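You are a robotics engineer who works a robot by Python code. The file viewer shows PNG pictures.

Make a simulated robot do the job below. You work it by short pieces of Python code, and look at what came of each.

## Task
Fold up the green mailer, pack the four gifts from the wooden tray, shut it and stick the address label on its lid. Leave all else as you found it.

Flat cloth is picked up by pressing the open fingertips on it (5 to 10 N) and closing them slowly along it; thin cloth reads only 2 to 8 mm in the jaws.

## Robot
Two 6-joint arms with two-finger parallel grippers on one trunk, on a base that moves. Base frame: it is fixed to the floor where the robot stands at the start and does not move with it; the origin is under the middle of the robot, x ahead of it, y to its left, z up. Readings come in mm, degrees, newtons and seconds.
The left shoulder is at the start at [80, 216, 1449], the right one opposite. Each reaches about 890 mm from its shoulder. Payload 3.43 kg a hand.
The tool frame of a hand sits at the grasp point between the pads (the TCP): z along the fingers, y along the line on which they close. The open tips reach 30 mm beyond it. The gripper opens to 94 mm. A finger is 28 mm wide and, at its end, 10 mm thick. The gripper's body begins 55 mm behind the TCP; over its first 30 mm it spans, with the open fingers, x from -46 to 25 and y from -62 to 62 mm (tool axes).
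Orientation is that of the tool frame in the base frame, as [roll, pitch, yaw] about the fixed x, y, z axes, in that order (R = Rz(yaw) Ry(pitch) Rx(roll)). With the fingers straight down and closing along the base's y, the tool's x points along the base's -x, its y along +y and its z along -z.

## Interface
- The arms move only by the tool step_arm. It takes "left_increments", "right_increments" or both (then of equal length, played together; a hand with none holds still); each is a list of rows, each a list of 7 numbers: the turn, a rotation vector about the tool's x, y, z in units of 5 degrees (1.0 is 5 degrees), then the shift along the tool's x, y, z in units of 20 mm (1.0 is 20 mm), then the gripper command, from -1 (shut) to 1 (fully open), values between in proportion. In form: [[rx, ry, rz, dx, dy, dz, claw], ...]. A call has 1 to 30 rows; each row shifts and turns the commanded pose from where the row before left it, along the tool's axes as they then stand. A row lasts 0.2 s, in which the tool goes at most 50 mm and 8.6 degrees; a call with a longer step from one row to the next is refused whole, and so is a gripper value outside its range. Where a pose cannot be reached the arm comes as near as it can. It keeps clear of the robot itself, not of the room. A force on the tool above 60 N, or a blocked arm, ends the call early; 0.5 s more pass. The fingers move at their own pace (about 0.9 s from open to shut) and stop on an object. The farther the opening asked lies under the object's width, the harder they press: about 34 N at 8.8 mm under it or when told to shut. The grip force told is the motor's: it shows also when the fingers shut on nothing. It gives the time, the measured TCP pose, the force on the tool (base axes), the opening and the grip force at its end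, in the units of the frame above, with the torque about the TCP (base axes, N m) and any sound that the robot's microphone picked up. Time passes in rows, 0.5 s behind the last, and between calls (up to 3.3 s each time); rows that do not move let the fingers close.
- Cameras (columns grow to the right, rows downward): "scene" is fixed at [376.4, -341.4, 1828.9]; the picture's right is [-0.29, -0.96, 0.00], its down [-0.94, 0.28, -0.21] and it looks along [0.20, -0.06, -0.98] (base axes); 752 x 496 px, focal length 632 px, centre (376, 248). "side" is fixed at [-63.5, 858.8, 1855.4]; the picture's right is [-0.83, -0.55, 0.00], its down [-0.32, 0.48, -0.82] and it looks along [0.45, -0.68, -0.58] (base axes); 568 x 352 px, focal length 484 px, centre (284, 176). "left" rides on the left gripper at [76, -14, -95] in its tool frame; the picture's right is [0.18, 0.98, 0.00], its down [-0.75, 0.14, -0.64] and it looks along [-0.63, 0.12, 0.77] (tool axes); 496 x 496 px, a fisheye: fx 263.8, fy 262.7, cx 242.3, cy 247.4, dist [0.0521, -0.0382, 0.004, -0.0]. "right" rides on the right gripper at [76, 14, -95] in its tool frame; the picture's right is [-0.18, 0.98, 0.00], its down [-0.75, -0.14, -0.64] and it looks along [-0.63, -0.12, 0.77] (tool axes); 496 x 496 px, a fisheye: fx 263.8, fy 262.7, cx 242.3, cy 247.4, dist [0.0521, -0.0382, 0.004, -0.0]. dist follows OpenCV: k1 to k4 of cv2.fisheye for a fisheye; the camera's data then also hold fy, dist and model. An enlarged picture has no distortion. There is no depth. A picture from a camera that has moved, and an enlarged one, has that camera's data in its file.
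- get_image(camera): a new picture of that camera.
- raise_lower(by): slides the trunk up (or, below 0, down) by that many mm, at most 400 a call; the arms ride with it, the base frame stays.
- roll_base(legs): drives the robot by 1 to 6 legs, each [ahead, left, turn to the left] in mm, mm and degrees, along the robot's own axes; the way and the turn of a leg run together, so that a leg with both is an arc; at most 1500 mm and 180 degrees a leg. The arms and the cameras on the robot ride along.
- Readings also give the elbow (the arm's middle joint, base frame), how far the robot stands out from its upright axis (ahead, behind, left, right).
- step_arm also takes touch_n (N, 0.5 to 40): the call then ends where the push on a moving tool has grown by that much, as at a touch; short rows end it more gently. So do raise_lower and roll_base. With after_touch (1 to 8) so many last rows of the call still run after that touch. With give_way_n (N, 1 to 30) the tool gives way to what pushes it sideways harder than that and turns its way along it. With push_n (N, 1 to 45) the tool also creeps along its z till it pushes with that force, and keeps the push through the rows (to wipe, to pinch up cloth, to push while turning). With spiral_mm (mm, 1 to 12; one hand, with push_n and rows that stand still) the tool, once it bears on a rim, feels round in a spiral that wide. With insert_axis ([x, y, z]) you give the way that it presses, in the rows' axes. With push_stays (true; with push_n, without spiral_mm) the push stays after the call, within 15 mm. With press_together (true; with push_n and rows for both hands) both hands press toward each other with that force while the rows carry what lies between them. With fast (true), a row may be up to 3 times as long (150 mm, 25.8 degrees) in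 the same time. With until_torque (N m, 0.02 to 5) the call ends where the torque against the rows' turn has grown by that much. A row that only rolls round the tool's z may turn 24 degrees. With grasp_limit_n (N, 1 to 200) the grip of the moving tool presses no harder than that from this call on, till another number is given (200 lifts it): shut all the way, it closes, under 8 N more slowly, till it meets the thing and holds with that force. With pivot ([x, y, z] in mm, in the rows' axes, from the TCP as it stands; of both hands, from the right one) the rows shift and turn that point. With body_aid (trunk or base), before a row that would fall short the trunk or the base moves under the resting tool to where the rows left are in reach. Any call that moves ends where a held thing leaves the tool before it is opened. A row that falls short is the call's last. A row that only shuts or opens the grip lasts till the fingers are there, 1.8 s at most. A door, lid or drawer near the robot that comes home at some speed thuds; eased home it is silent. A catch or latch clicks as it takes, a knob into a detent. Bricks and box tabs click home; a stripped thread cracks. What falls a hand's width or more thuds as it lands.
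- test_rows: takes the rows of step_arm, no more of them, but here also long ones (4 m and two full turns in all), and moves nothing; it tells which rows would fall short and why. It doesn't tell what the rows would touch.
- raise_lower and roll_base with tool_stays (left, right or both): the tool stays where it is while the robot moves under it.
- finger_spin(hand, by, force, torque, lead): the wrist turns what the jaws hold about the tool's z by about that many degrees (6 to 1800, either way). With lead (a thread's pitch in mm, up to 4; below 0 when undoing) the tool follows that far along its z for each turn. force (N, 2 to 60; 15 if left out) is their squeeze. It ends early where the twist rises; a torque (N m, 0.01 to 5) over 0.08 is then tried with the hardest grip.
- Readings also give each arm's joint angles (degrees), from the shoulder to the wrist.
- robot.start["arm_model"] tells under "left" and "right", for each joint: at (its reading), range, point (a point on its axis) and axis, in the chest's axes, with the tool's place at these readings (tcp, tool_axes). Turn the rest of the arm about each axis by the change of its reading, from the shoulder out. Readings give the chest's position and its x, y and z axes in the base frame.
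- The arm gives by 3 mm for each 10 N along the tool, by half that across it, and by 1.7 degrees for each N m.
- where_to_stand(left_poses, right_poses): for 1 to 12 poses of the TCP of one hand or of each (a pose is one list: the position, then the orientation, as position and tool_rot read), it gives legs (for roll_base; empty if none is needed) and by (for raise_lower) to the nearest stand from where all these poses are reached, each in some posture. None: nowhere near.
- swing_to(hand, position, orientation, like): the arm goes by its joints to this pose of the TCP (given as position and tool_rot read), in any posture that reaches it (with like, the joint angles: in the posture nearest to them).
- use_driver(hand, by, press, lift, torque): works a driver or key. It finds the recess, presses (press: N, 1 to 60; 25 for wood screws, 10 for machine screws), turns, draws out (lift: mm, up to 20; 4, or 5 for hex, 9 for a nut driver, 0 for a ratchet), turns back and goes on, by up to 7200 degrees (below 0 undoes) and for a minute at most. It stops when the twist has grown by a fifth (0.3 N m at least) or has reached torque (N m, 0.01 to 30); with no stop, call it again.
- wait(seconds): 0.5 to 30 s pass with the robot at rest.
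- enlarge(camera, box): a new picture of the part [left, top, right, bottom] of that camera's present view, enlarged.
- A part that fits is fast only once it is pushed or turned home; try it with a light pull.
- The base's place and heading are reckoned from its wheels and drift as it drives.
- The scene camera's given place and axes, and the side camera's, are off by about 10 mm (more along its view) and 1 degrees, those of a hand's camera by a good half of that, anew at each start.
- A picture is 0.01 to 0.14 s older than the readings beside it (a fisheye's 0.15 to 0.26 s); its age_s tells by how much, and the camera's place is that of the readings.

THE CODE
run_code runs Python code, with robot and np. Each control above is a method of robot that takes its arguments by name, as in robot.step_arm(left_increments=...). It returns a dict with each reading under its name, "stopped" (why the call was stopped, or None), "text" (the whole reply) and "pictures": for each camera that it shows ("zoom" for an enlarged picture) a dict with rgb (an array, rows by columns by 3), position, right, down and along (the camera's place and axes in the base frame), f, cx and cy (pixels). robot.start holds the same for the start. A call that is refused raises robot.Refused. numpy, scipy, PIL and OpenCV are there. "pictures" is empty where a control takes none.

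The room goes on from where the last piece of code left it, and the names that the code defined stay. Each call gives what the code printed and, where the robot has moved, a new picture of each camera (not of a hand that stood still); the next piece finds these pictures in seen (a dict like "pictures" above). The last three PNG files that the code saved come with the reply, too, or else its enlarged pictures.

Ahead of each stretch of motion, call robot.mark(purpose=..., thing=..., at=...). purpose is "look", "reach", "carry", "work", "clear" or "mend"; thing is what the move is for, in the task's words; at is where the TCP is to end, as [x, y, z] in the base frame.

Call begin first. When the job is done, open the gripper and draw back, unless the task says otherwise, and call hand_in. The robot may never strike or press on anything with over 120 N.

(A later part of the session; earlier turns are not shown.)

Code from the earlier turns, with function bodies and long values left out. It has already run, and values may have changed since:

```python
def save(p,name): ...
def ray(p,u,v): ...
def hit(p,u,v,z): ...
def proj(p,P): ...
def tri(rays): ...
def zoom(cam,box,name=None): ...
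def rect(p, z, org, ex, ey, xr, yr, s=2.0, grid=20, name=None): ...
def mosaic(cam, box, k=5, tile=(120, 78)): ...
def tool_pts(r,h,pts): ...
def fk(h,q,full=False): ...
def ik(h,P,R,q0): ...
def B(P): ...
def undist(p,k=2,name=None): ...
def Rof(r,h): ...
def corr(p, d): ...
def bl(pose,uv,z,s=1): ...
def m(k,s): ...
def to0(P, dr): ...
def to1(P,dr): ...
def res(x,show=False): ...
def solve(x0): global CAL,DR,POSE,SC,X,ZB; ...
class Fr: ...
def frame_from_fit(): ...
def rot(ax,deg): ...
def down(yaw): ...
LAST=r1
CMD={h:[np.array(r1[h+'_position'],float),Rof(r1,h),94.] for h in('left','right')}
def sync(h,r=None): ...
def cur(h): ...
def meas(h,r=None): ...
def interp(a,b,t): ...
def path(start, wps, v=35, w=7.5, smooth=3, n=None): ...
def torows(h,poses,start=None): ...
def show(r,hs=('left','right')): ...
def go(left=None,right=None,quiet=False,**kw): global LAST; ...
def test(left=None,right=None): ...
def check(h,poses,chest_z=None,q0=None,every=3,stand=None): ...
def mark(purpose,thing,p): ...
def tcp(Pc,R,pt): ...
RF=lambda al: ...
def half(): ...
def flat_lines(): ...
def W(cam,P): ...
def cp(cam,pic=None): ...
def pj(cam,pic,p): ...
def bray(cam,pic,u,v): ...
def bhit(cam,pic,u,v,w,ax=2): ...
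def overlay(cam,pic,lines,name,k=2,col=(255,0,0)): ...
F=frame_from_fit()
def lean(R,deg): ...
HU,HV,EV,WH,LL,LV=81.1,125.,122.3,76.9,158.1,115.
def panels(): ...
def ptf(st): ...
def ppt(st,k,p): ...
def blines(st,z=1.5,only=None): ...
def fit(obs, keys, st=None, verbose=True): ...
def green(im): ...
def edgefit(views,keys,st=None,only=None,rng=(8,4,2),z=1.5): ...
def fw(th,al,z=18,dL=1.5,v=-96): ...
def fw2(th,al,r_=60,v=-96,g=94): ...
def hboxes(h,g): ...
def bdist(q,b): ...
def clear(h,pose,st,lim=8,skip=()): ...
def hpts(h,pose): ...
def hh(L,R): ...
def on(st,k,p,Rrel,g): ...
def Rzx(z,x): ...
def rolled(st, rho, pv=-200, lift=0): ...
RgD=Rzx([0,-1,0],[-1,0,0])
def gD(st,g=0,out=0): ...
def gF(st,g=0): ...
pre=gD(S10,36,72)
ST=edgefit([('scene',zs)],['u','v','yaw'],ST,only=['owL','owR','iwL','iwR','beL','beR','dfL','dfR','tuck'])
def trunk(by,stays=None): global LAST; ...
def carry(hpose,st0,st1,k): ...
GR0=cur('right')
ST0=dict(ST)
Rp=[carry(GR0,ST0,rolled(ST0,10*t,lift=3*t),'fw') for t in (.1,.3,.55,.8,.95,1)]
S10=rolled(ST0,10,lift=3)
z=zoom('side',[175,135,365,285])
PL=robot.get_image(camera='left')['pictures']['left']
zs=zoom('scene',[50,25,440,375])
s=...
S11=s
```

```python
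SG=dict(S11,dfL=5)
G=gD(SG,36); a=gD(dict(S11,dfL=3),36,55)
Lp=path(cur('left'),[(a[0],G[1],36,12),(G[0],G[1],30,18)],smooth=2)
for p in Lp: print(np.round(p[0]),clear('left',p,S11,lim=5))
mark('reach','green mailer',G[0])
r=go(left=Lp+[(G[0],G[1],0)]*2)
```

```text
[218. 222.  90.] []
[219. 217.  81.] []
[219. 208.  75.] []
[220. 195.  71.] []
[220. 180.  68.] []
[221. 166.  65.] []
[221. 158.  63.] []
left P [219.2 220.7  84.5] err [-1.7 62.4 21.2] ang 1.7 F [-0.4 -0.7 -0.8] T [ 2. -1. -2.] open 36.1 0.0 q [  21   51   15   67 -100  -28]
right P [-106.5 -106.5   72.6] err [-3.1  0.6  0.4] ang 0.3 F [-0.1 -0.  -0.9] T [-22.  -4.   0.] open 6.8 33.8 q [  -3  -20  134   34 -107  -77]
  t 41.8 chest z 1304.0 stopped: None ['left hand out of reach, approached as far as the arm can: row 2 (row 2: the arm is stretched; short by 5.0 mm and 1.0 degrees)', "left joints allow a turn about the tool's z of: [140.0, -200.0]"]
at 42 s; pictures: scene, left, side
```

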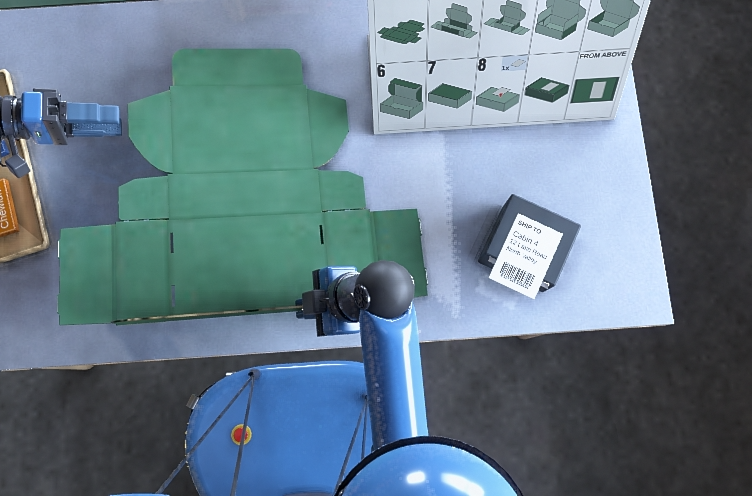

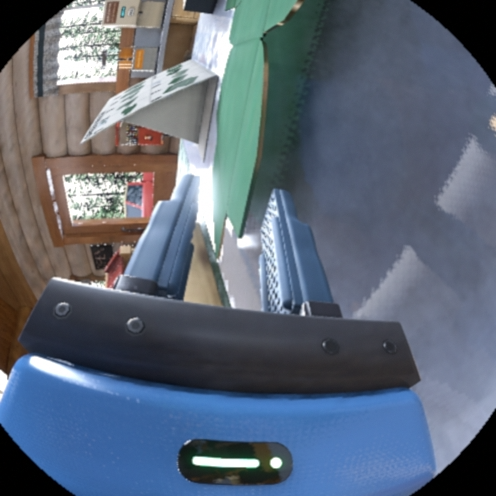

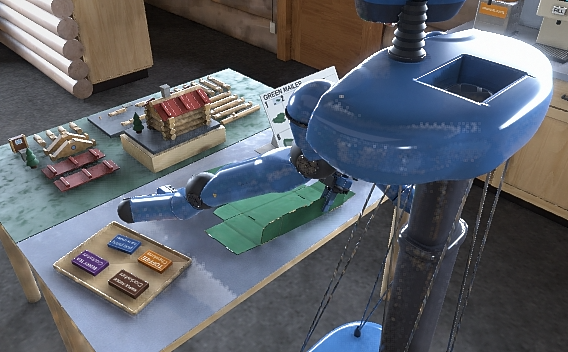

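```python
def go(left=None,right=None,quiet=False,pretest=True,**kw):
    global LAST
    T={h:list(p) for h,p in(('left',left),('right',right)) if p}
    N=max(len(p) for p in T.values())
    for h in T: T[h]+=[T[h][-1]]*(N-len(T[h]))
    if pretest:
        idx=np.unique(np.linspace(0,N-1,min(N,30)).round().astype(int))
        t=robot.test_rows(**{h+'_increments':torows(h,[T[h][i] for i in idx]) for h in T})['text']
        if 'every row is in reach' not in t: raise Exception('not moved: '+t)
    k=int(np.ceil(N/30)); cuts=[int(round(i*N/k)) for i in range(k+1)]
    for i,j in zip(cuts,cuts[1:]):
        r=robot.step_arm(**{h+'_increments':torows(h,T[h][i:j]) for h in T},**kw); LAST=r
        for h in T:
            e=T[h][j-1]; CMD[h]=[F.P(e[0]),F.R(e[1]),e[2]]
        if r['stopped'] or 'out of reach' in r['text']:
            for h in T:
                sync(h,r)
                if abs(r[h+'_opening']-CMD[h][2])>10 and r[h+'_grasp_force']<3: CMD[h][2]=r[h+'_opening']
            r['short']=True; break
    if not quiet: show(r)
    return r
sync('left'); CMD['left'][2]=36
def gD(st,g=0,out=0): return on(st,'dfL',[238,LV+42+out,0],RgD,g)
SG=dict(S11,dfL=6)
G=gD(SG,36); a=gD(dict(S11,dfL=4),36,52)
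Lp=path(cur('left'),[(a[0],G[1],36,12),(G[0],G[1],30,18)],smooth=2)
for p in Lp: print(np.round(p[0]),clear('left',p,S11,lim=5))
test(Lp); check('left',Lp,every=1)
```

```text
[216. 217.  82.] []
[210. 209.  77.] []
[208. 197.  73.] []
[208. 181.  69.] []
[209. 166.  66.] []
[209. 158.  64.] []
6 rows; every row is in reach
0 [216. 217.  82.] q [  21.   50.   17.   67. -101.  -27.] e 0 elbow [-48. 314. 300.] wrist [211. 414. 140.]
1 [210. 209.  77.] q [  21.   45.   25.   68. -102.  -23.] e 0 elbow [-64. 305. 275.] wrist [205. 406. 134.]
2 [208. 197.  73.] q [  20.   43.   29.   69. -101.  -22.] e 0 elbow [-72. 297. 263.] wrist [202. 394. 129.]
3 [208. 181.  69.] q [  18.   41.   31.   70. -100.  -20.] e 0 elbow [-75. 288. 256.] wrist [203. 378. 126.]
4 [209. 166.  66.] q [ 16.  40.  33.  70. -99. -20.] e 0 elbow [-78. 280. 251.] wrist [203. 363. 123.]
5 [209. 158.  64.] q [ 16.  40.  33.  70. -98. -19.] e 0 elbow [-79. 276. 249.] wrist [203. 355. 121.]
at 42 s; pictures: scene, side
```

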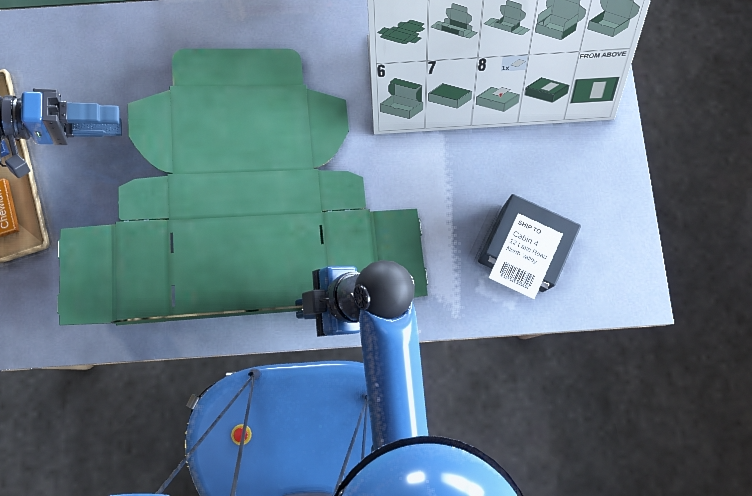

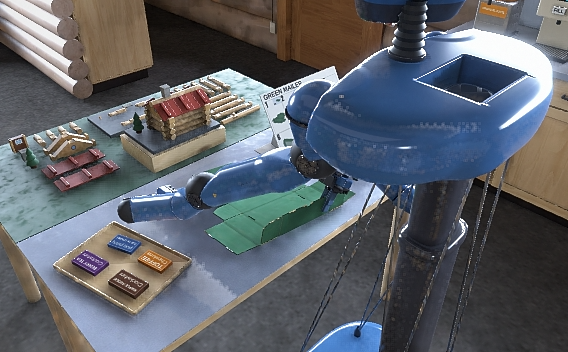

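```python
mark('reach','green mailer',G[0])
r=go(left=Lp+[(G[0],G[1],0)]*2)
def mix(a,b,t): return {k:a.get(k,0)*(1-t)+b.get(k,0)*t for k in set(a)|set(b)}
GL0=cur('left')
E=dict(ST0,dfL=14,bw=30,lid=4,w=1)
sts=[mix(SG,E,t) for t in (.08,.22,.4,.6,.8,1)]
Rp=[carry(GR0,ST0,rolled(ST0,10*(1-t),lift=3*(1-t)),'fw') for t in (.08,.22,.4,.6,.8,1)]
for th,l in ((37,4),(44,4),(51,4),(58,4),(65,3),(72,2),(79,1),(86,-1)): sts.append(dict(E,bw=th,lid=l))
Lp=[carry(GL0,SG,s,'dfL') for s in sts]
for s,p in zip(sts,Lp): print(round(s['bw']),np.round(p[0]),clear('left',p,s,skip=[('dfL','fF')]))
test(Lp,Rp)
```

```text
left P [208.3 156.   64.9] err [-0.7 -1.7  0.7] ang 0.2 F [ 0.2 -0.7  0.4] T [-2.  4.  2.] open 6.5 34.1 q [ 16  38  36  71 -98 -18]
right P [-106.5 -106.5   72.6] err [-3.1  0.6  0.4] ang 0.3 F [ 0.7 -0.3 -0.2] T [-9. -4. -1.] open 6.8 33.9 q [  -2  -20  134   34 -108  -77]
  t 44.3 chest z 1302.9 stopped: None ["left joints allow a turn about the tool's z of: [150.0, -190.0]"]
4 [209. 157.  67.] []
8 [207. 156.  72.] []
13 [204. 155.  78.] []
19 [198. 156.  84.] []
24 [190. 157.  90.] []
30 [180. 160.  94.] []
37 [167. 159. 109.] []
44 [154. 159. 122.] []
51 [138. 159. 134.] []
58 [122. 158. 143.] []
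65 [105. 158. 150.] []
72 [ 88. 157. 155.] []
79 [ 71. 157. 159.] []
86 [ 55. 156. 160.] []
14 rows; every row is in reach
at 44 s; pictures: scene, left, side
```

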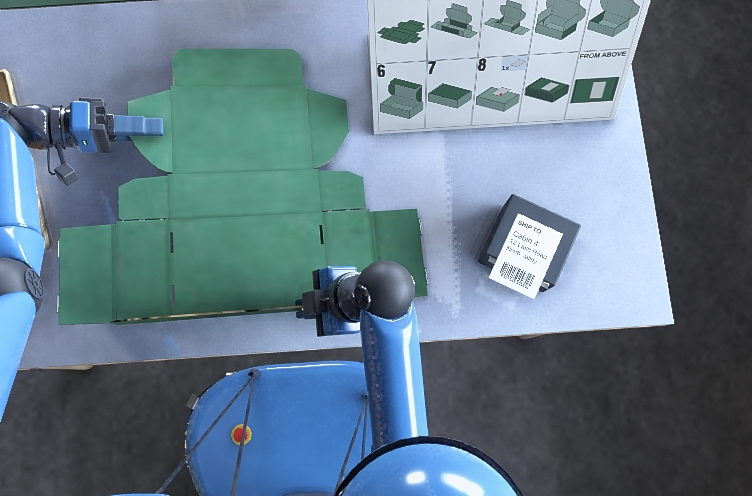

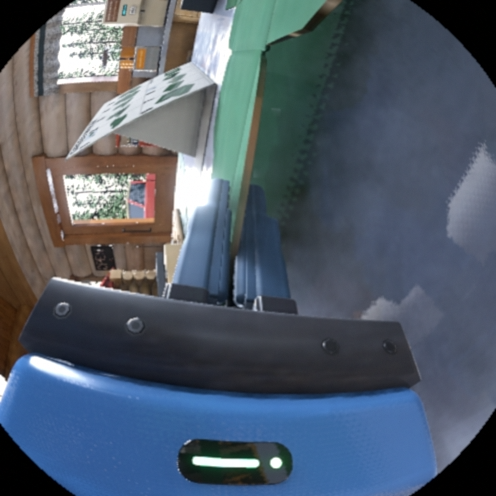

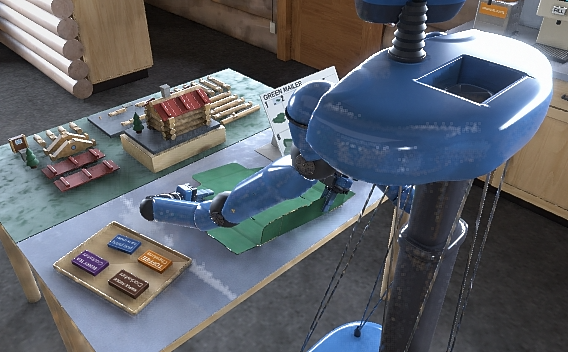

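```python
mark('work','green mailer',Lp[-1][0])
r=go(Lp+[Lp[-1]],Rp)
SE=sts[-1]
z=zoom('side',[175,135,365,285]); overlay('side',z,blines(SE),'a.png')
zs=zoom('scene',[50,100,440,375]); overlay('scene',zs,blines(SE),'b.png')
```

```text
left P [ 55.2 153.9 159.9] err [ 0.7 -2.4  0.1] ang 0.5 F [3.  2.8 0.7] T [-17. -14.  10.] open 6.5 33.7 q [ 24   0 100  90 -98 -75]
right P [-106.8  -95.7   51.9] err [-3.1  1.1  0.5] ang 0.4 F [-4.7 -2.1  1.7] T [ 2. 18. 19.] open 6.9 34.6 q [ -13  -19  132   22 -105  -71]
  t 47.5 chest z 1302.5 stopped: None ["left joints allow a turn about the tool's z of: [90.0, -240.0]", "right joints allow a turn about the tool's z of: [240.0, -100.0]"]
at 48 s; pictures: scene, right, left, side, a.png, b.png
```

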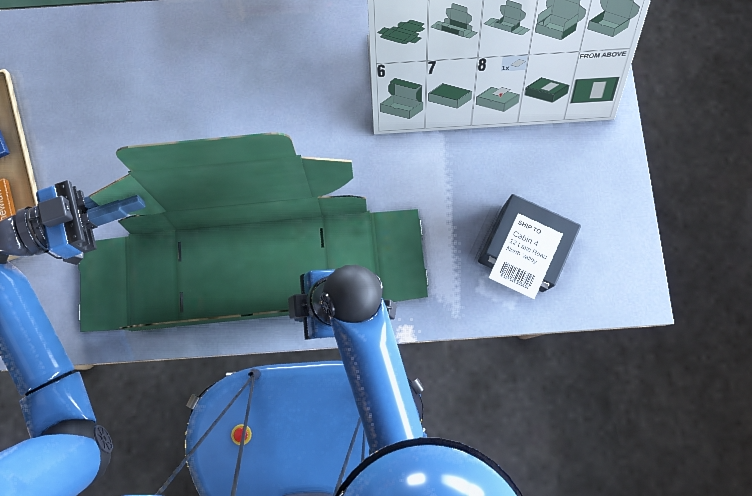

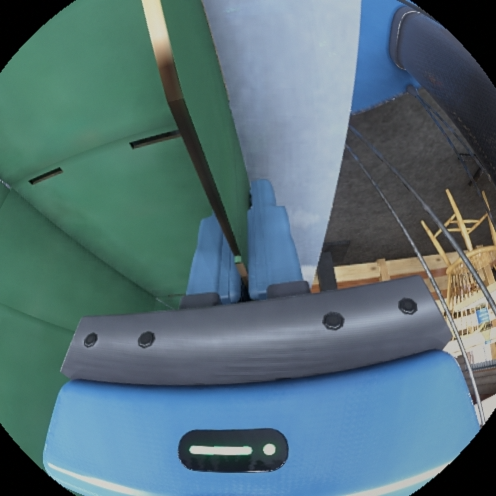

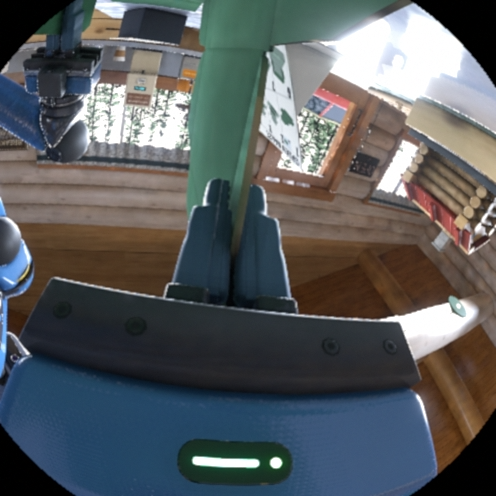

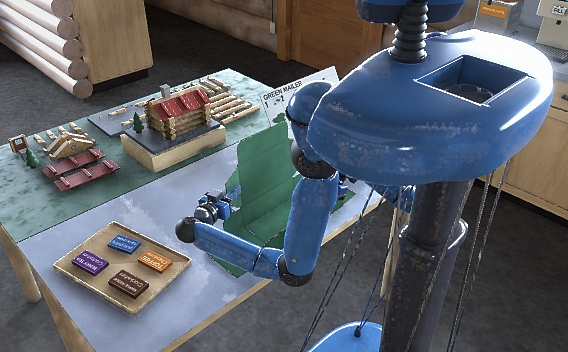

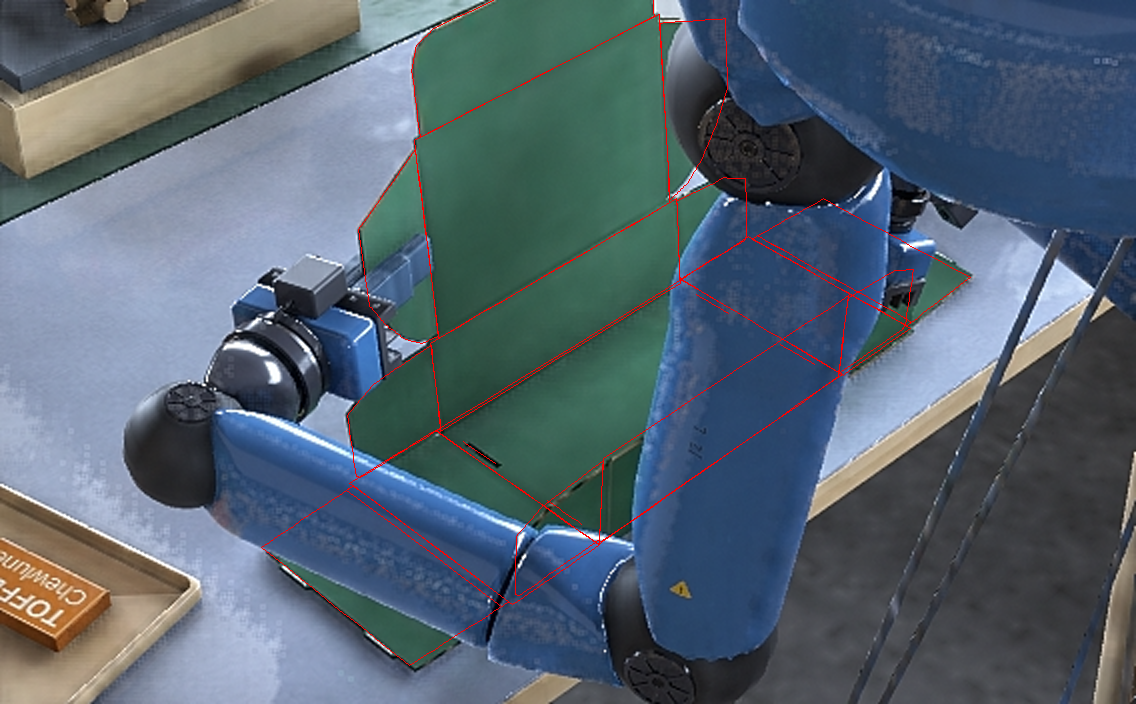

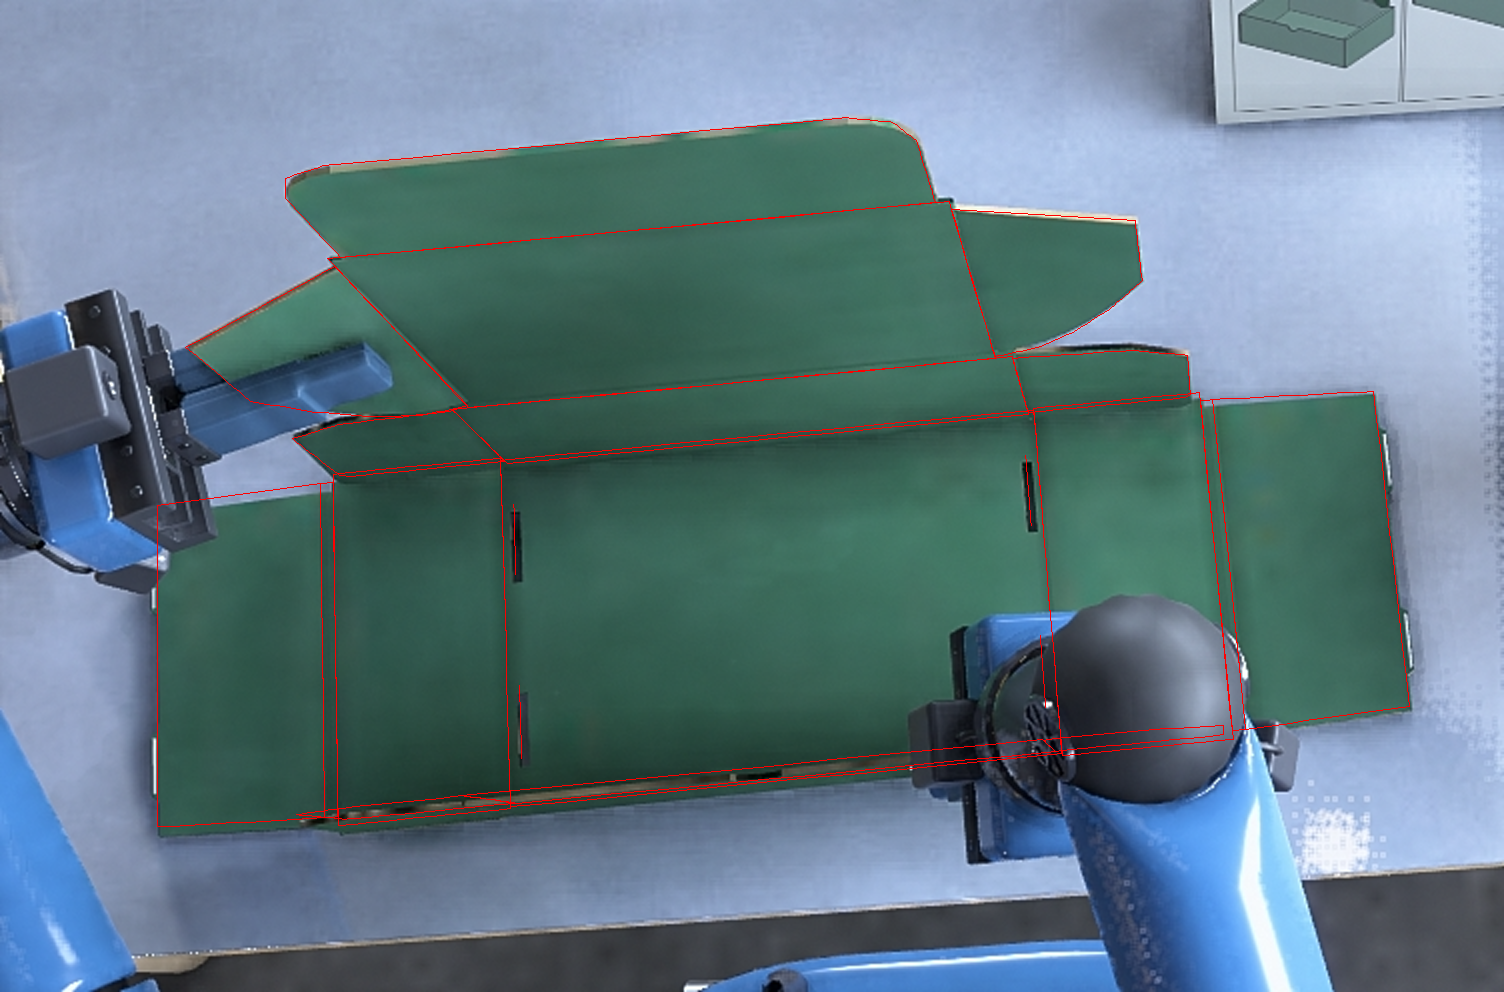

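```python
E2=dict(E,u=-27,v=-2,w=0.5)
sts=[mix(dict(E,bw=th,lid=l),dict(E2,bw=th,lid=l),t) for th,l,t in ((93,-3,.2),(101,-6,.4),(109,-10,.6),(117,-13,.8),(124,-16,1),(130,-19,1),(134,-21,1),(136,-22,1))]
Lp=[carry(GL0,SG,s,'dfL') for s in sts]
RM=(*meas('right'),7)
for s,p in zip(sts,Lp): print(round(s['bw']),np.round(p[0]),clear('left',p,s,skip=[('dfL','fF')]),clear('right',RM,s,lim=15,skip=[('fw','fFb'),('feR','Fb')]))
mark('work','green mailer',Lp[-1][0])
r=go(Lp+[Lp[-1]]*2)
SE=sts[-1]
z=zoom('side',[175,135,365,285]); overlay('side',z,blines(SE),'a.png')
zs=zoom('scene',[50,150,440,425]); overlay('scene',zs,blines(SE),'b.png')
```

```text
93 [ 38. 156. 159.] [] []
101 [ 20. 155. 157.] [] []
109 [  3. 155. 152.] [] []
117 [-14. 154. 146.] [] []
124 [-28. 154. 139.] [] []
130 [-38. 154. 132.] [] []
134 [-44. 153. 127.] [] ['lid/wrist 13', 'tuck/wrist 8']
136 [-47. 153. 124.] ['iwL/cam 5'] ['lid/body 14', 'lid/wrist 9', 'tuck/wrist 4', 'dfR/body 14', 'dfR/wrist 11']
left P [-48.1 151.2 128.7] err [-0.8 -2.   4.3] ang 1.7 F [3.5 4.7 5.8] T [ -3. -64.  17.] open 6.8 34.7 q [  32  -13  104   96 -107 -112]
right P [-106.8  -96.2   51.8] err [-3.2  0.6  0.4] ang 0.7 F [-3.2 -5.4  1.5] T [-11.  18.  46.] open 6.9 34.1 q [ -13  -19  132   22 -106  -72]
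  t 49.6 chest z 1302.6 stopped: None ["left joints allow a turn about the tool's z of: [60.0, -280.0]"]
at 50 s; pictures: scene, left, side, a.png, b.png
```

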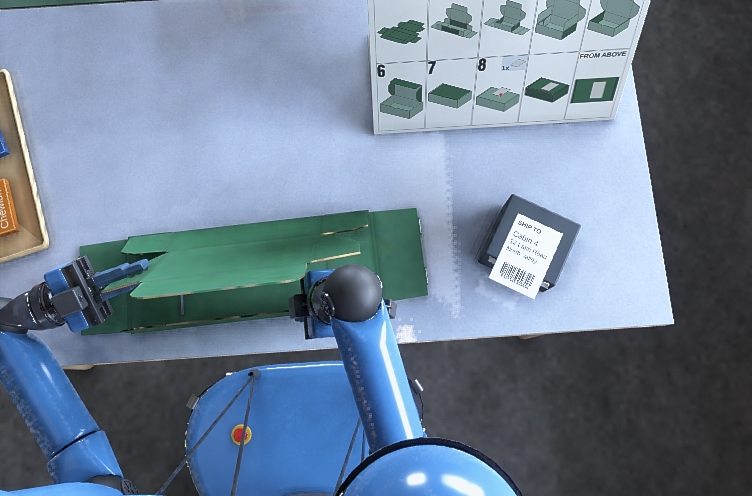

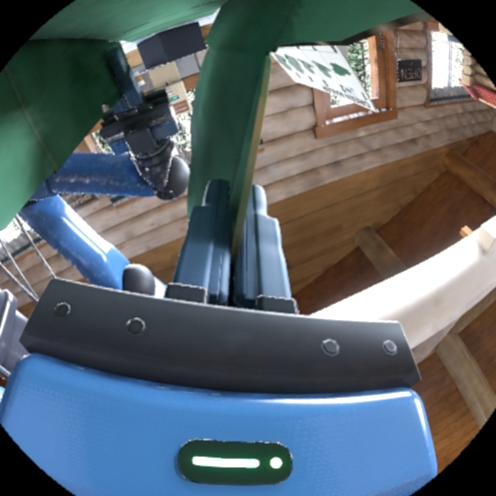

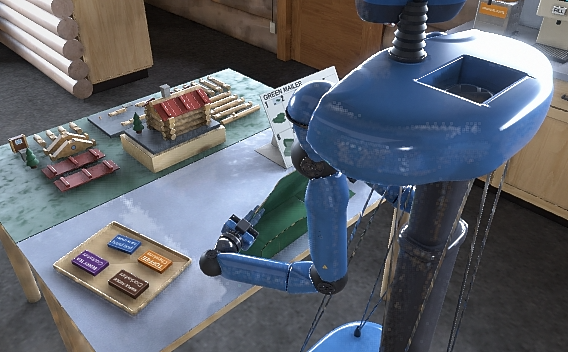

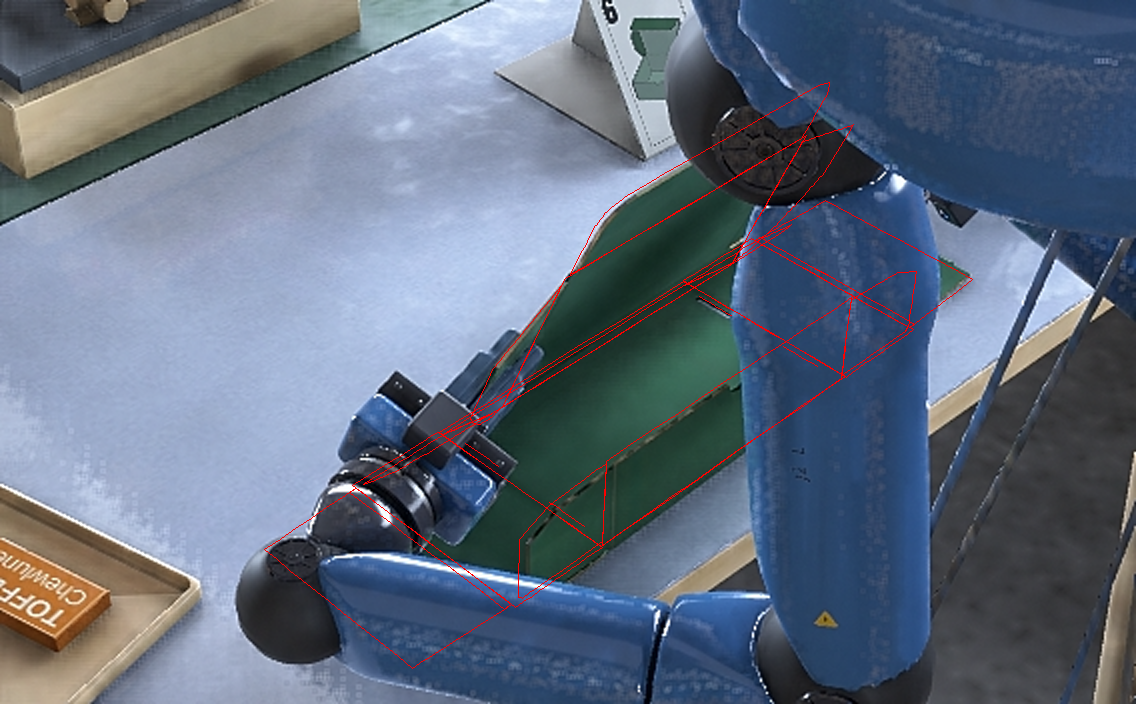

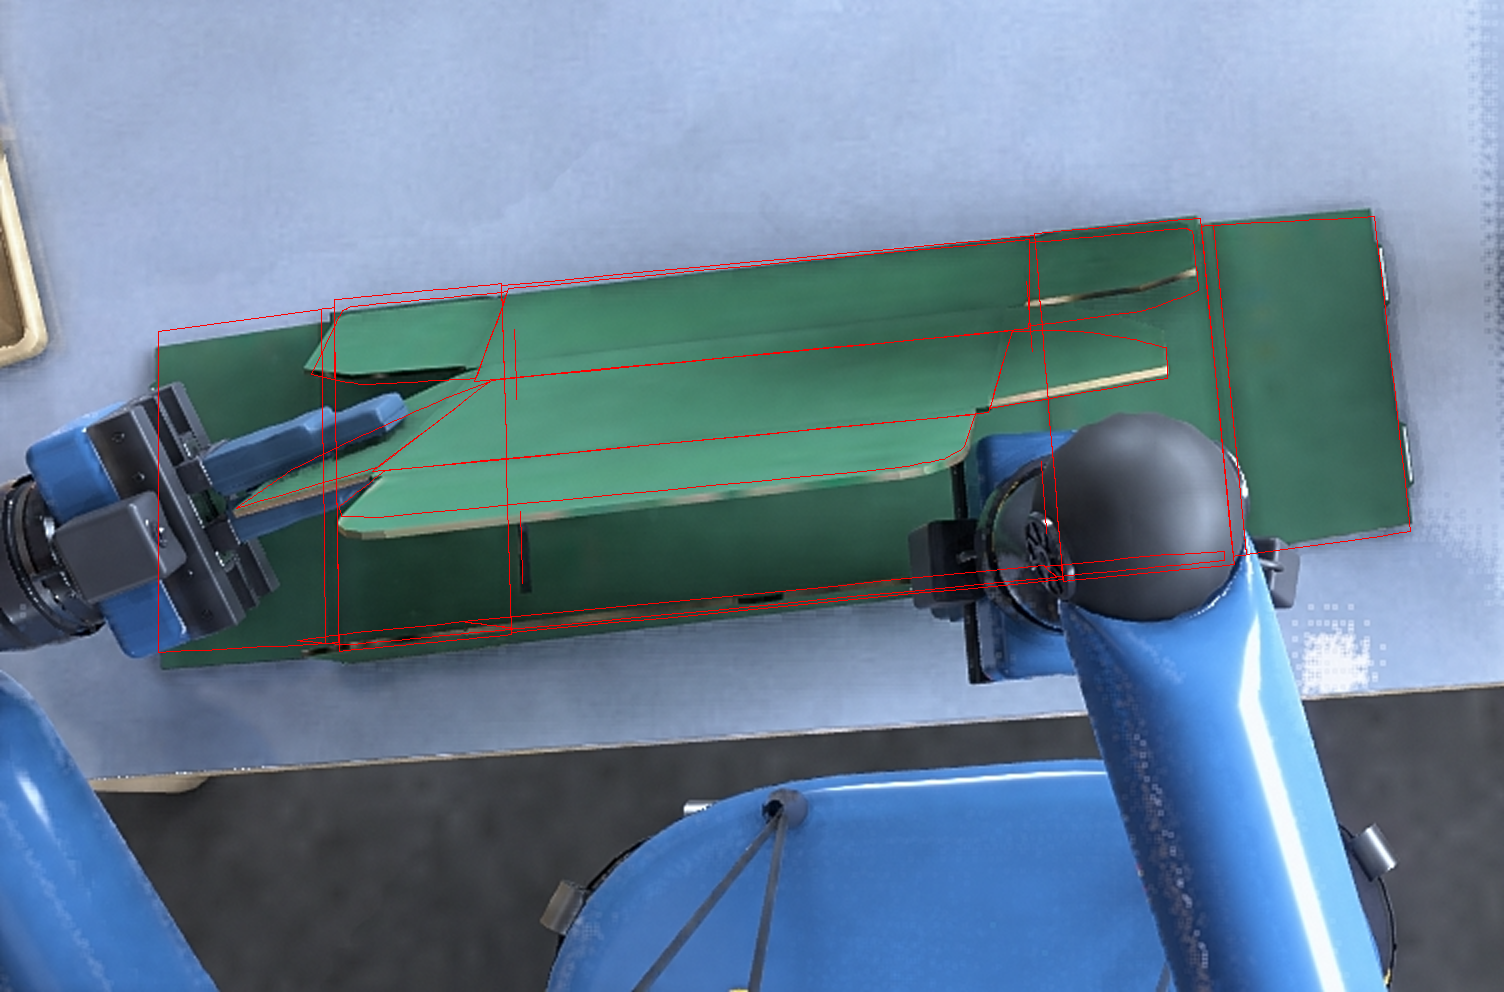

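```python
s=fit([('scene',zs,'beR',(156,-122.3,0),(1028/2,304/2)),('scene',zs,'beR',(140,-198.7,0),(1196/2,271/2)),('scene',zs,'beL',(140,198.7,0),(305/2,371/2)),('scene',zs,'owR',(82,-203),(1197/2,216/2)),('scene',zs,'iwR',(74.7,-284.5),(1370/2,209/2)),('scene',zs,'iwL',(74.7,284.5),(157/2,347/2)),('scene',zs,'iwL',(-74.7,284.5),(160/2,669/2)),('scene',zs,'dfR',(285.2,-182.6,0),(1167/2,370/2)),('scene',zs,'lid',(316.1,-115,0),(988/2,407/2))],['u','v','yaw','bw','lid'],SE)
E3=dict(E2,yaw=1.9)
sts=[dict(E3,bw=th,lid=l,dfL=d) for th,l,d in ((131,-17,14),(124,-12,14),(115,-8,13),(106,-6,12),(98,-4,10),(91,-3,8),(86,-2,7),(83,-2,6))]
Lp=[carry(GL0,SG,s,'dfL') for s in sts]
mark('work','green mailer',Lp[-1][0])
r=go(Lp+[Lp[-1]])
r=go([(Lp[-1][0],Lp[-1][1],44)])
SE=sts[-1]
zs=zoom('scene',[50,80,440,375]); 
s=edgefit([('scene',zs)],['u','v','yaw','bw','lid'],dict(SE,w=0),only=['owR','iwR','iwL','tuck','dfR','beR','lid'],z=0)
overlay('scene',zs,blines(s),'b.png')
z=zoom('side',[175,115,365,285]); overlay('side',z,blines(s),'a.png')
```

```text
{'u': -29.1, 'v': -2.1, 'yaw': 2.7, 'bw': 129.0, 'lid': -12.0} res mm [1.5 0.4 0.  0.5 0.9 0.4 0.6 1.2 1. ]
left P [ 64.4 156.3 158.7] err [-2.  -1.7  0.7] ang 0.2 F [ 1.4 -0.3  0.1] T [ -4. -17.   5.] open 6.3 34.5 q [  23    6   93   92 -105  -72]
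right P [-105.2  -95.4   51. ] err [-1.5  1.4 -0.4] ang 0.1 F [-1.  -0.4  0.8] T [-12.  -2.  19.] open 6.8 34.1 q [ -14  -19  132   22 -105  -71]
  t 51.7 chest z 1303.0 stopped: None ["left joints allow a turn about the tool's z of: [100.0, -240.0]"]
left P [ 64.4 156.3 158.4] err [-2.  -1.7  0.4] ang 0.2 F [-0.4  0.   0.1] T [2. 4. 1.] open 44.4 0.1 q [  23    6   93   92 -105  -72]
right P [-105.1  -95.4   50.9] err [-1.4  1.4 -0.5] ang 0.2 F [0.6 0.4 0.5] T [-17.  -3.   7.] open 6.8 33.1 q [ -14  -19  133   22 -105  -71]
  t 52.7 chest z 1303.0 stopped: None ["left joints allow a turn about the tool's z of: [100.0, -240.0]"]
{'u': -23.16, 'v': -1.56, 'yaw': 1.53, 'bw': 85.22, 'lid': -3.53} n 192 med 0.37
at 53 s; pictures: scene, left, side, b.png, a.png
```

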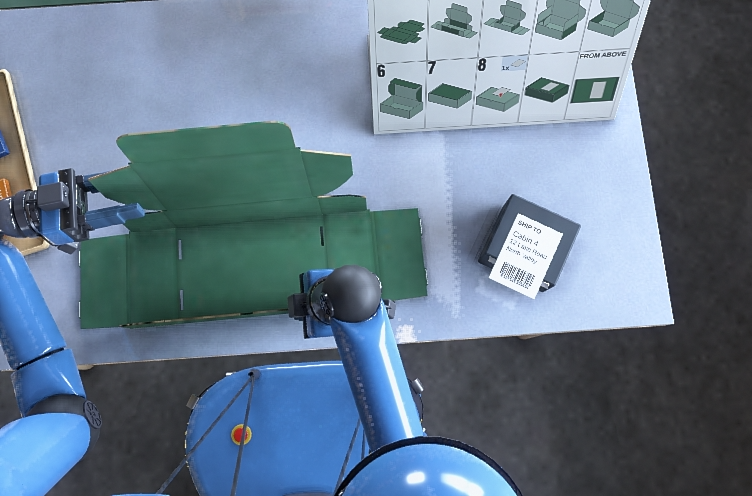

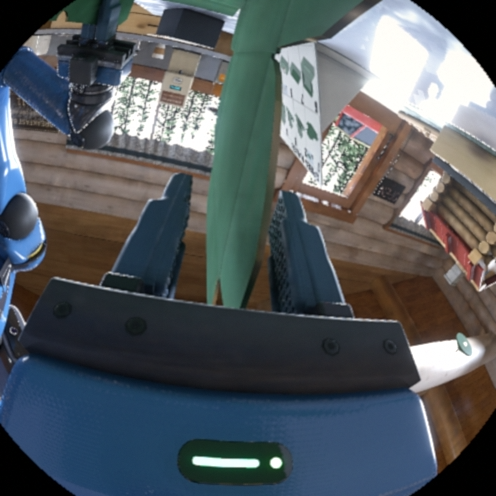

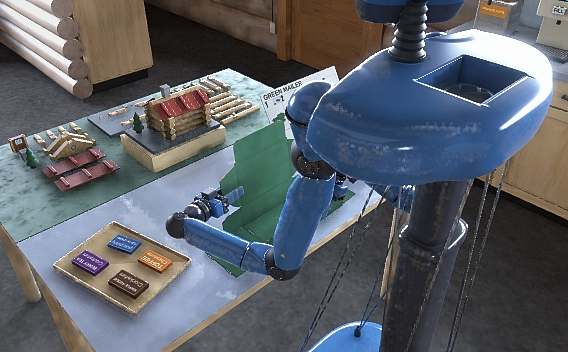

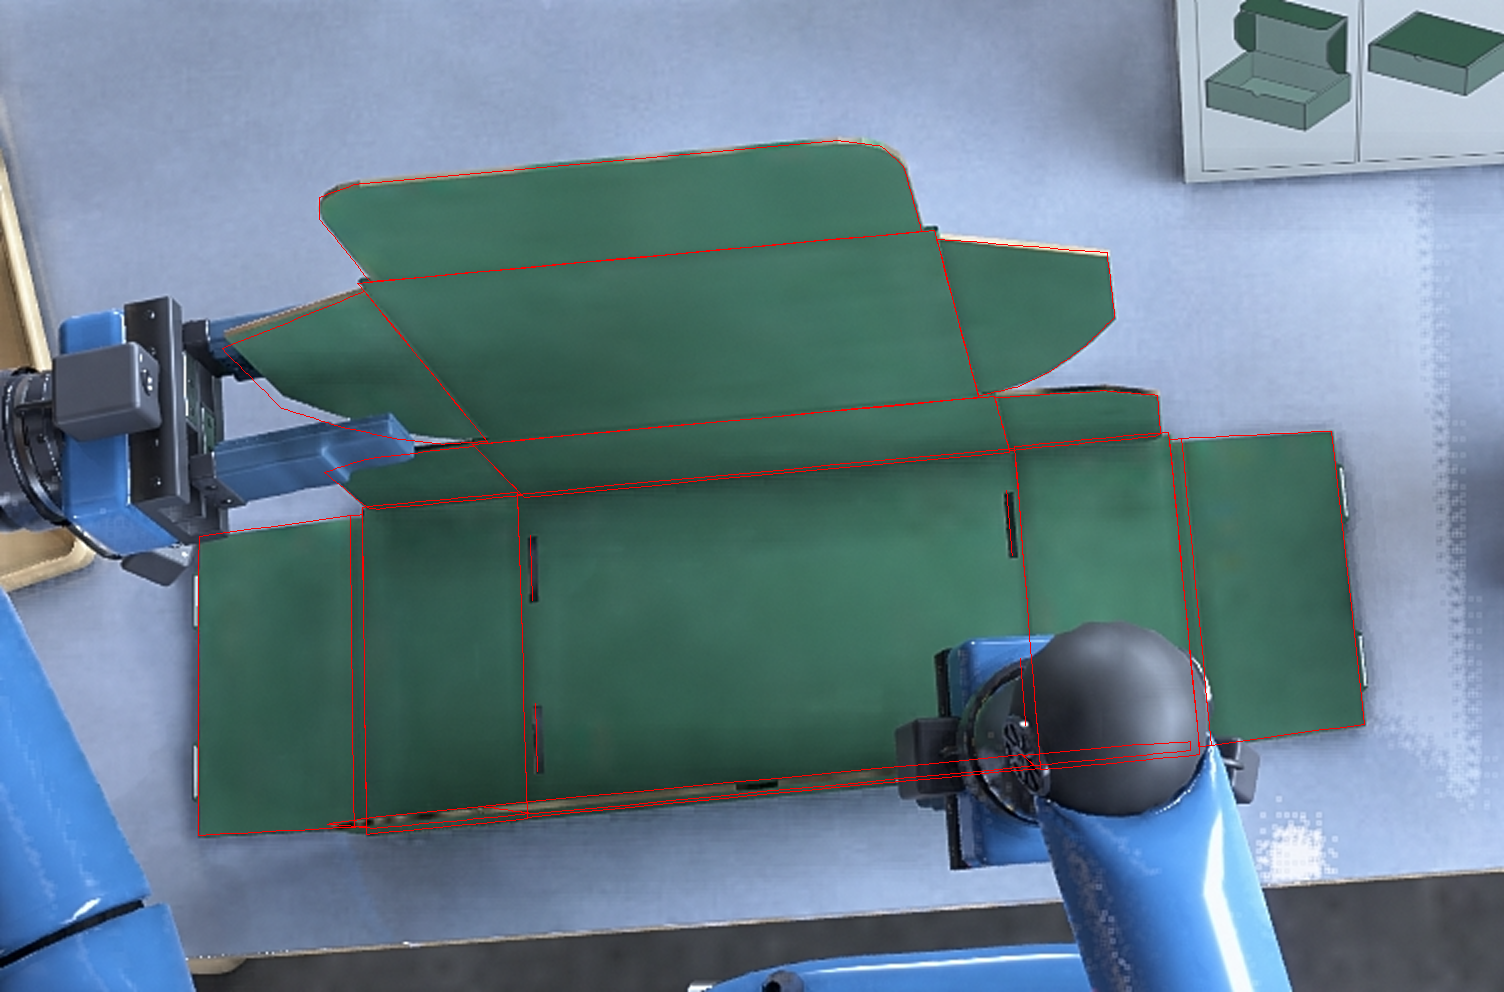

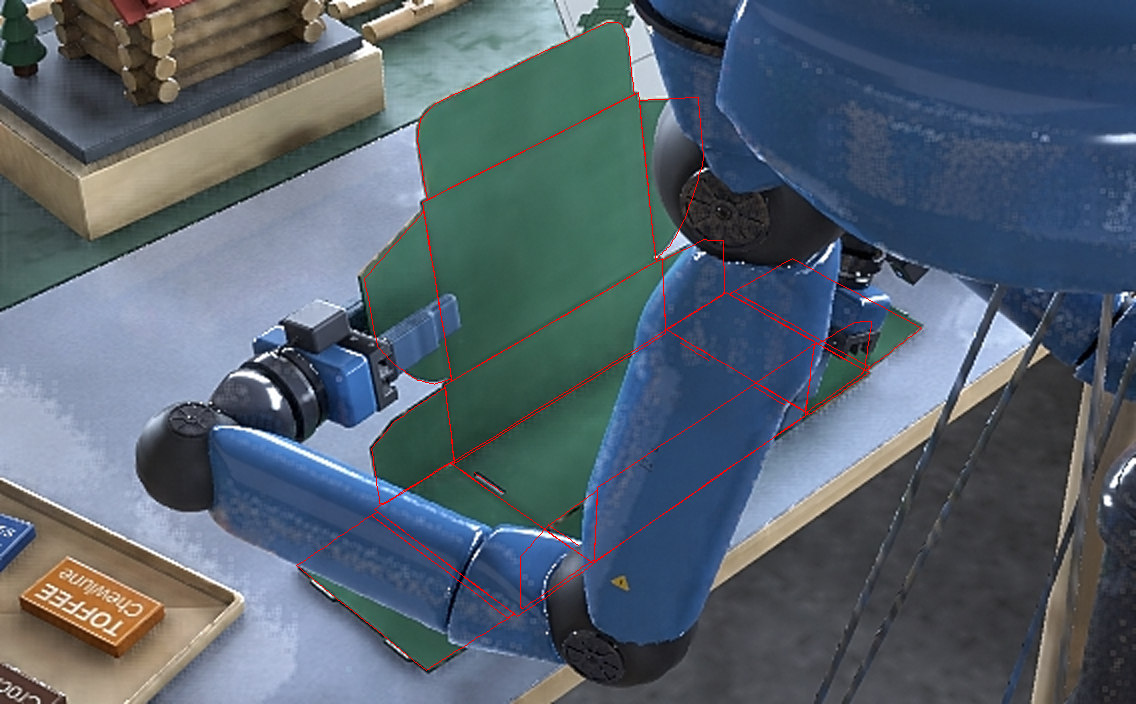

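```python
ST=dict(s,dfL=0,w=0); sync('left'); sync('right')
def tipverts(g=0,zs=(30,2),only=None):
    V=[(x,y*(g/2+10),z) for x in(-14,14) for y in(-1,1) for z in zs]+[(x,y*(g/2+15),2) for x in(-14,14) for y in(-1,1)]
    return np.array(V,float)
def pushpose(st,k,p,R,g=0,gap=0):
    # closed fingertips bear on the outer face of panel k; the tips' middle is at p (flat axes)
    Rk,t=ptf(st)[k]; n=Rk[:,2]; c=Rk@np.array([p[0],p[1],0.])+t
    V=(tipverts(g)-[0,0,30])@R.T
    c=c-n*((V@n).max()+1.5+gap)
    return (c-30*R[:,2],R,g)
def tiltR(tau,side=1,yaw=0): return rot('w',ST['yaw'])@rot('u',-tau*side)@down(yaw)
def earpose(st,k,ph,r_,tau,gap=0,hh_=24,side=1):
    t=1 if k[0]=='b' else -1
    return pushpose(dict(st,**{k:ph}),k,(t*(HU+hh_),side*(EV+r_)),tiltR(tau,side),0,gap)
phs=[0,8,20,35,50,65,80,95,110,122,131,136]
rb=lambda ph: 66-min(ph,70)/70*12
tb=lambda ph: 38-ph/136*14
for ph in phs:
    p=earpose(ST,'beL',ph,rb(ph),tb(ph)); print(ph,np.round(p[0]),clear('left',p,dict(ST,beL=ph),lim=10,skip=[('beL','f')]))
rf=lambda ph: 60-min(ph,70)/70*16
for ph in phs:
    p=earpose(ST,'feL',ph,rf(ph),26); print(ph,np.round(p[0]),clear('left',p,dict(ST,beL=88,feL=ph),lim=10,skip=[('feL','f')]))
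def sidepose(st,n,ow,b,d,tau,g,u=-8):
    s_=1 if n=='L' else -1
    s2=dict(st,**{'ow'+n:ow,'sp'+n:b/2,'iw'+n:b/2}); R=tiltR(tau,s_); Rk,t=ptf(s2)['iw'+n]; nn=Rk[:,2]
    c=Rk@np.array([u,s_*(209+d),-1.5])+t
    V=np.array([(0,-s_*(g/2+10),30),(0,-s_*g/2,30)],float); j=np.argmax((V@R.T)@nn)
    return (c-R@V[j],R,g),s2
SS=dict(ST,beL=90,feL=90)
seq=[(20,20,52,50,0),(40,28,48,44,0),(60,28,46,38,0),(80,28,46,33,10),(90,32,46,30,36),(90,50,46,26,58),(90,70,45,22,58),(90,90,44,18,56),(90,110,46,12,52),(90,130,54,5,50),(90,150,54,2,36),(90,178,52,0,11)]
PP=[]
for a in seq:
    p,s2=sidepose(SS,'L',*a); PP.append(p); print(a,np.round(p[0]),clear('left',p,s2,lim=8))
for cz in(1303,1400):
    print(cz); check('left',[earpose(ST,'beL',0,66,38),earpose(ST,'beL',136,54,24),earpose(ST,'feL',0,60,26),earpose(ST,'feL',136,44,26)]+PP,chest_z=cz,every=1,q0=np.array([10,20,80,40,-90,0.]))
```

```text
0 [ 72. 208.  48.] ['beL/F+ 6', 'beL/F- -1']
8 [ 62. 208.  49.] ['beL/F+ 6', 'beL/F- -1']
20 [ 50. 205.  50.] ['beL/F+ 9', 'beL/F- 2']
35 [ 35. 199.  52.] ['beL/F- 5']
50 [ 22. 188.  53.] ['beL/F- 7']
65 [ 12. 174.  55.] ['beL/F- 8']
80 [  5. 158.  56.] ['beL/F- 9']
95 [  1. 142.  56.] ['beL/F- 9']
110 [  1. 130.  57.] ['beL/F- 8']
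122 [  2. 120.  57.] ['beL/F- 8']
131 [  5. 112.  57.] ['beL/F- 7']
136 [  7. 107.  57.] ['beL/F- 6']
0 [-128.  191.   52.] ['feL/F+ -1', 'feL/F- -1']
8 [-120.  191.   52.] ['feL/F+ 1', 'feL/F- -1']
20 [-109.  190.   53.] ['feL/F+ 6', 'feL/F- 1']
35 [-96. 185.  53.] ['feL/F- 3']
50 [-84. 177.  54.] ['feL/F- 5']
65 [-76. 166.  54.] ['feL/F- 7']
80 [-69. 153.  55.] ['feL/F- 8']
95 [-65. 141.  55.] ['feL/F- 8']
110 [-63. 132.  55.] ['feL/F- 8']
122 [-63. 123.  55.] ['feL/F- 7']
131 [-64. 117.  55.] ['feL/F- 7']
136 [-65. 113.  55.] ['feL/F- 6']
(20, 20, 52, 50, 0) [-38. 272.  75.] ['iwL/f- -0', 'iwL/F- 3']
(40, 28, 48, 44, 0) [-37. 234. 115.] ['iwL/f- 0', 'iwL/F- 6']
(60, 28, 46, 38, 0) [-36. 193. 138.] ['iwL/f- 1']
(80, 28, 46, 33, 10) [-35. 152. 146.] ['iwL/f- 2']
(90, 32, 46, 30, 36) [-35. 138. 137.] ['iwL/f- 2']
(90, 50, 46, 26, 58) [-35. 135. 126.] ['iwL/f- 1']
(90, 70, 45, 22, 58) [-34. 116. 118.] ['owL/f+ 7', 'spL/f+ 7', 'iwL/f- 0']
(90, 90, 44, 18, 56) [-34. 111. 105.] ['feL/f+ 6', 'beL/f+ 7', 'owL/f+ 4', 'spL/f+ 7', 'iwL/f- 1']
(90, 110, 46, 12, 52) [-34. 106.  93.] ['feL/f+ 3', 'beL/f+ 5', 'owL/f+ 1', 'spL/f+ 5', 'iwL/f- 1']
(90, 130, 54, 5, 50) [-34. 103.  76.] ['feL/f+ 3', 'feL/F+ 6', 'beL/f+ 4', 'beL/F+ 8', 'owL/f+ 1', 'owL/F+ 3', 'spL/f+ 7', 'spL/F+ 4', 'iwL/f- 1']
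(90, 150, 54, 2, 36) [-34. 108.  64.] ['feL/f+ 3', 'feL/F+ 4', 'beL/f+ 3', 'beL/F+ 5', 'owL/f+ 0', 'owL/F+ 1', 'spL/F+ 2', 'iwL/f- 1', 'iwL/F+ 8']
(90, 178, 52, 0, 11) [-34. 119.  58.] ['feL/f+ 3', 'feL/f- 5', 'feL/F+ 3', 'feL/F- 5', 'beL/f+ 3', 'beL/f- 5', 'beL/F+ 3', 'beL/F- 5', 'owL/f+ 0', 'owL/f- 8', 'owL/F+ 0', 'owL/F- 8', 'spL/F+ 0', 'spL/F- 2', 'iwL/f+ 7', 'iwL/f- 0', 'iwL/F+ 6', 'iwL/F- 1']
1303
0 [ 72. 208.  48.] q [  18.   11.   96.   40. -113.   -2.] e 0 elbow [-231.  238.  154.] wrist [ 69. 334. 209.]
1 [  7. 107.  57.] q [  -3.   -1.  117.   26. -112.   15.] e 0 elbow [-297.  205.  140.] wrist [  5. 191. 244.]
2 [-128.  191.   52.] q [  20.  -23.  134.   27. -115.   -7.] e 8 elbow [-428.  170.  154.] wrist [-136.  277.  233.]
3 [-65. 113.  55.] q [  -1.  -13.  127.   28. -111.   13.] e 0 elbow [-372.  207.  141.] wrist [-68. 203. 239.]
4 [-38. 272.  75.] q [  37.   -5.  110.   52. -115.  -11.] e 52 elbow [-322.  211.  139.] wrist [-70. 401. 190.]
5 [-37. 234. 115.] q [  30.   -7.  123.   50. -115.   -1.] e 51 elbow [-337.  202.  139.] wrist [-74. 352. 240.]
6 [-36. 193. 138.] q [  21.   -8.  130.   46. -115.    7.] e 46 elbow [-344.  201.  139.] wrist [-73. 303. 275.]
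7 [-35. 152. 146.] q [  11.   -8.  134.   40. -115.   14.] e 38 elbow [-343.  204.  139.] wrist [-68. 256. 294.]
8 [-35. 138. 137.] q [   6.   -8.  134.   36. -115.   16.] e 32 elbow [-341.  205.  139.] wrist [-64. 236. 295.]
9 [-35. 135. 126.] q [   3.   -8.  133.   31. -115.   16.] e 29 elbow [-342.  206.  139.] wrist [-61. 222. 292.]
10 [-34. 116. 118.] q [  -3.   -7.  133.   26. -115.   19.] e 24 elbow [-337.  207.  139.] wrist [-57. 193. 293.]
11 [-34. 111. 105.] q [  -6.   -7.  131.   21. -115.   19.] e 21 elbow [-335.  207.  139.] wrist [-53. 176. 287.]
12 [-34. 106.  93.] q [ -11.   -6.  130.   13. -115.   20.] e 19 elbow [-332.  207.  139.] wrist [-52. 152. 281.]
13 [-34. 103.  76.] q [ -16.   -6.  127.    5. -115.   21.] e 18 elbow [-329.  207.  139.] wrist [-49. 125. 270.]
14 [-34. 108.  64.] q [ -17.   -6.  125.    2. -115.   20.] e 14 elbow [-328.  207.  139.] wrist [-46. 119. 261.]
15 [-34. 119.  58.] q [ -16.   -6.  124.   -0. -115.   18.] e 13 elbow [-330.  207.  139.] wrist [-45. 123. 255.]
1400
0 [ 72. 208.  48.] q [ 18.  10.  79.  37. -99. -13.] e 0 elbow [-233.  237.  250.] wrist [ 69. 334. 209.]
1 [  7. 107.  57.] q [ -3.  -4. 102.  24. -96.   7.] e 0 elbow [-314.  206.  236.] wrist [  5. 191. 244.]
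2 [-128.  191.   52.] q [  21.  -23.  117.   25. -102.  -16.] e 0 elbow [-429.  169.  252.] wrist [-130.  281.  236.]
3 [-65. 113.  55.] q [ -1. -15. 111.  26. -95.   5.] e 0 elbow [-387.  207.  241.] wrist [-68. 203. 239.]
4 [-38. 272.  75.] q [  38.    0.   90.   44. -115.  -25.] e 10 elbow [-299.  230.  238.] wrist [-47. 424. 204.]
5 [-37. 234. 115.] q [  30.   -5.  106.   43. -115.  -14.] e 11 elbow [-323.  210.  236.] wrist [-48. 370. 259.]
6 [-36. 193. 138.] q [  21.   -7.  115.   40. -115.   -4.] e 4 elbow [-335.  204.  236.] wrist [-43. 318. 298.]
7 [-35. 152. 146.] q [  11.   -8.  119.   36. -113.    4.] e 0 elbow [-342.  204.  236.] wrist [-38. 264. 317.]
8 [-35. 138. 137.] q [   7.   -9.  119.   32. -110.    7.] e 0 elbow [-345.  205.  236.] wrist [-38. 240. 315.]
9 [-35. 135. 126.] q [   4.   -9.  119.   28. -109.    7.] e 0 elbow [-348.  205.  236.] wrist [-37. 224. 310.]
10 [-34. 116. 118.] q [  -3.   -9.  118.   23. -107.   11.] e 0 elbow [-347.  208.  236.] wrist [-36. 193. 308.]
11 [-34. 111. 105.] q [  -6.   -9.  117.   18. -105.   13.] e 0 elbow [-347.  209.  236.] wrist [-36. 174. 300.]
12 [-34. 106.  93.] q [ -11.   -8.  115.   12. -104.   16.] e 0 elbow [-344.  210.  236.] wrist [-35. 149. 293.]
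13 [-34. 103.  76.] q [ -16.   -7.  112.    5. -103.   19.] e 0 elbow [-338.  210.  236.] wrist [-34. 121. 280.]
14 [-34. 108.  64.] q [ -17.   -7.  110.    2. -102.   19.] e 0 elbow [-338.  210.  236.] wrist [-34. 115. 269.]
15 [-34. 119.  58.] q [ -16.   -8.  109.   -0. -101.   18.] e 0 elbow [-340.  210.  236.] wrist [-34. 119. 263.]
at 53 s; pictures: none, as the robot has not moved
```

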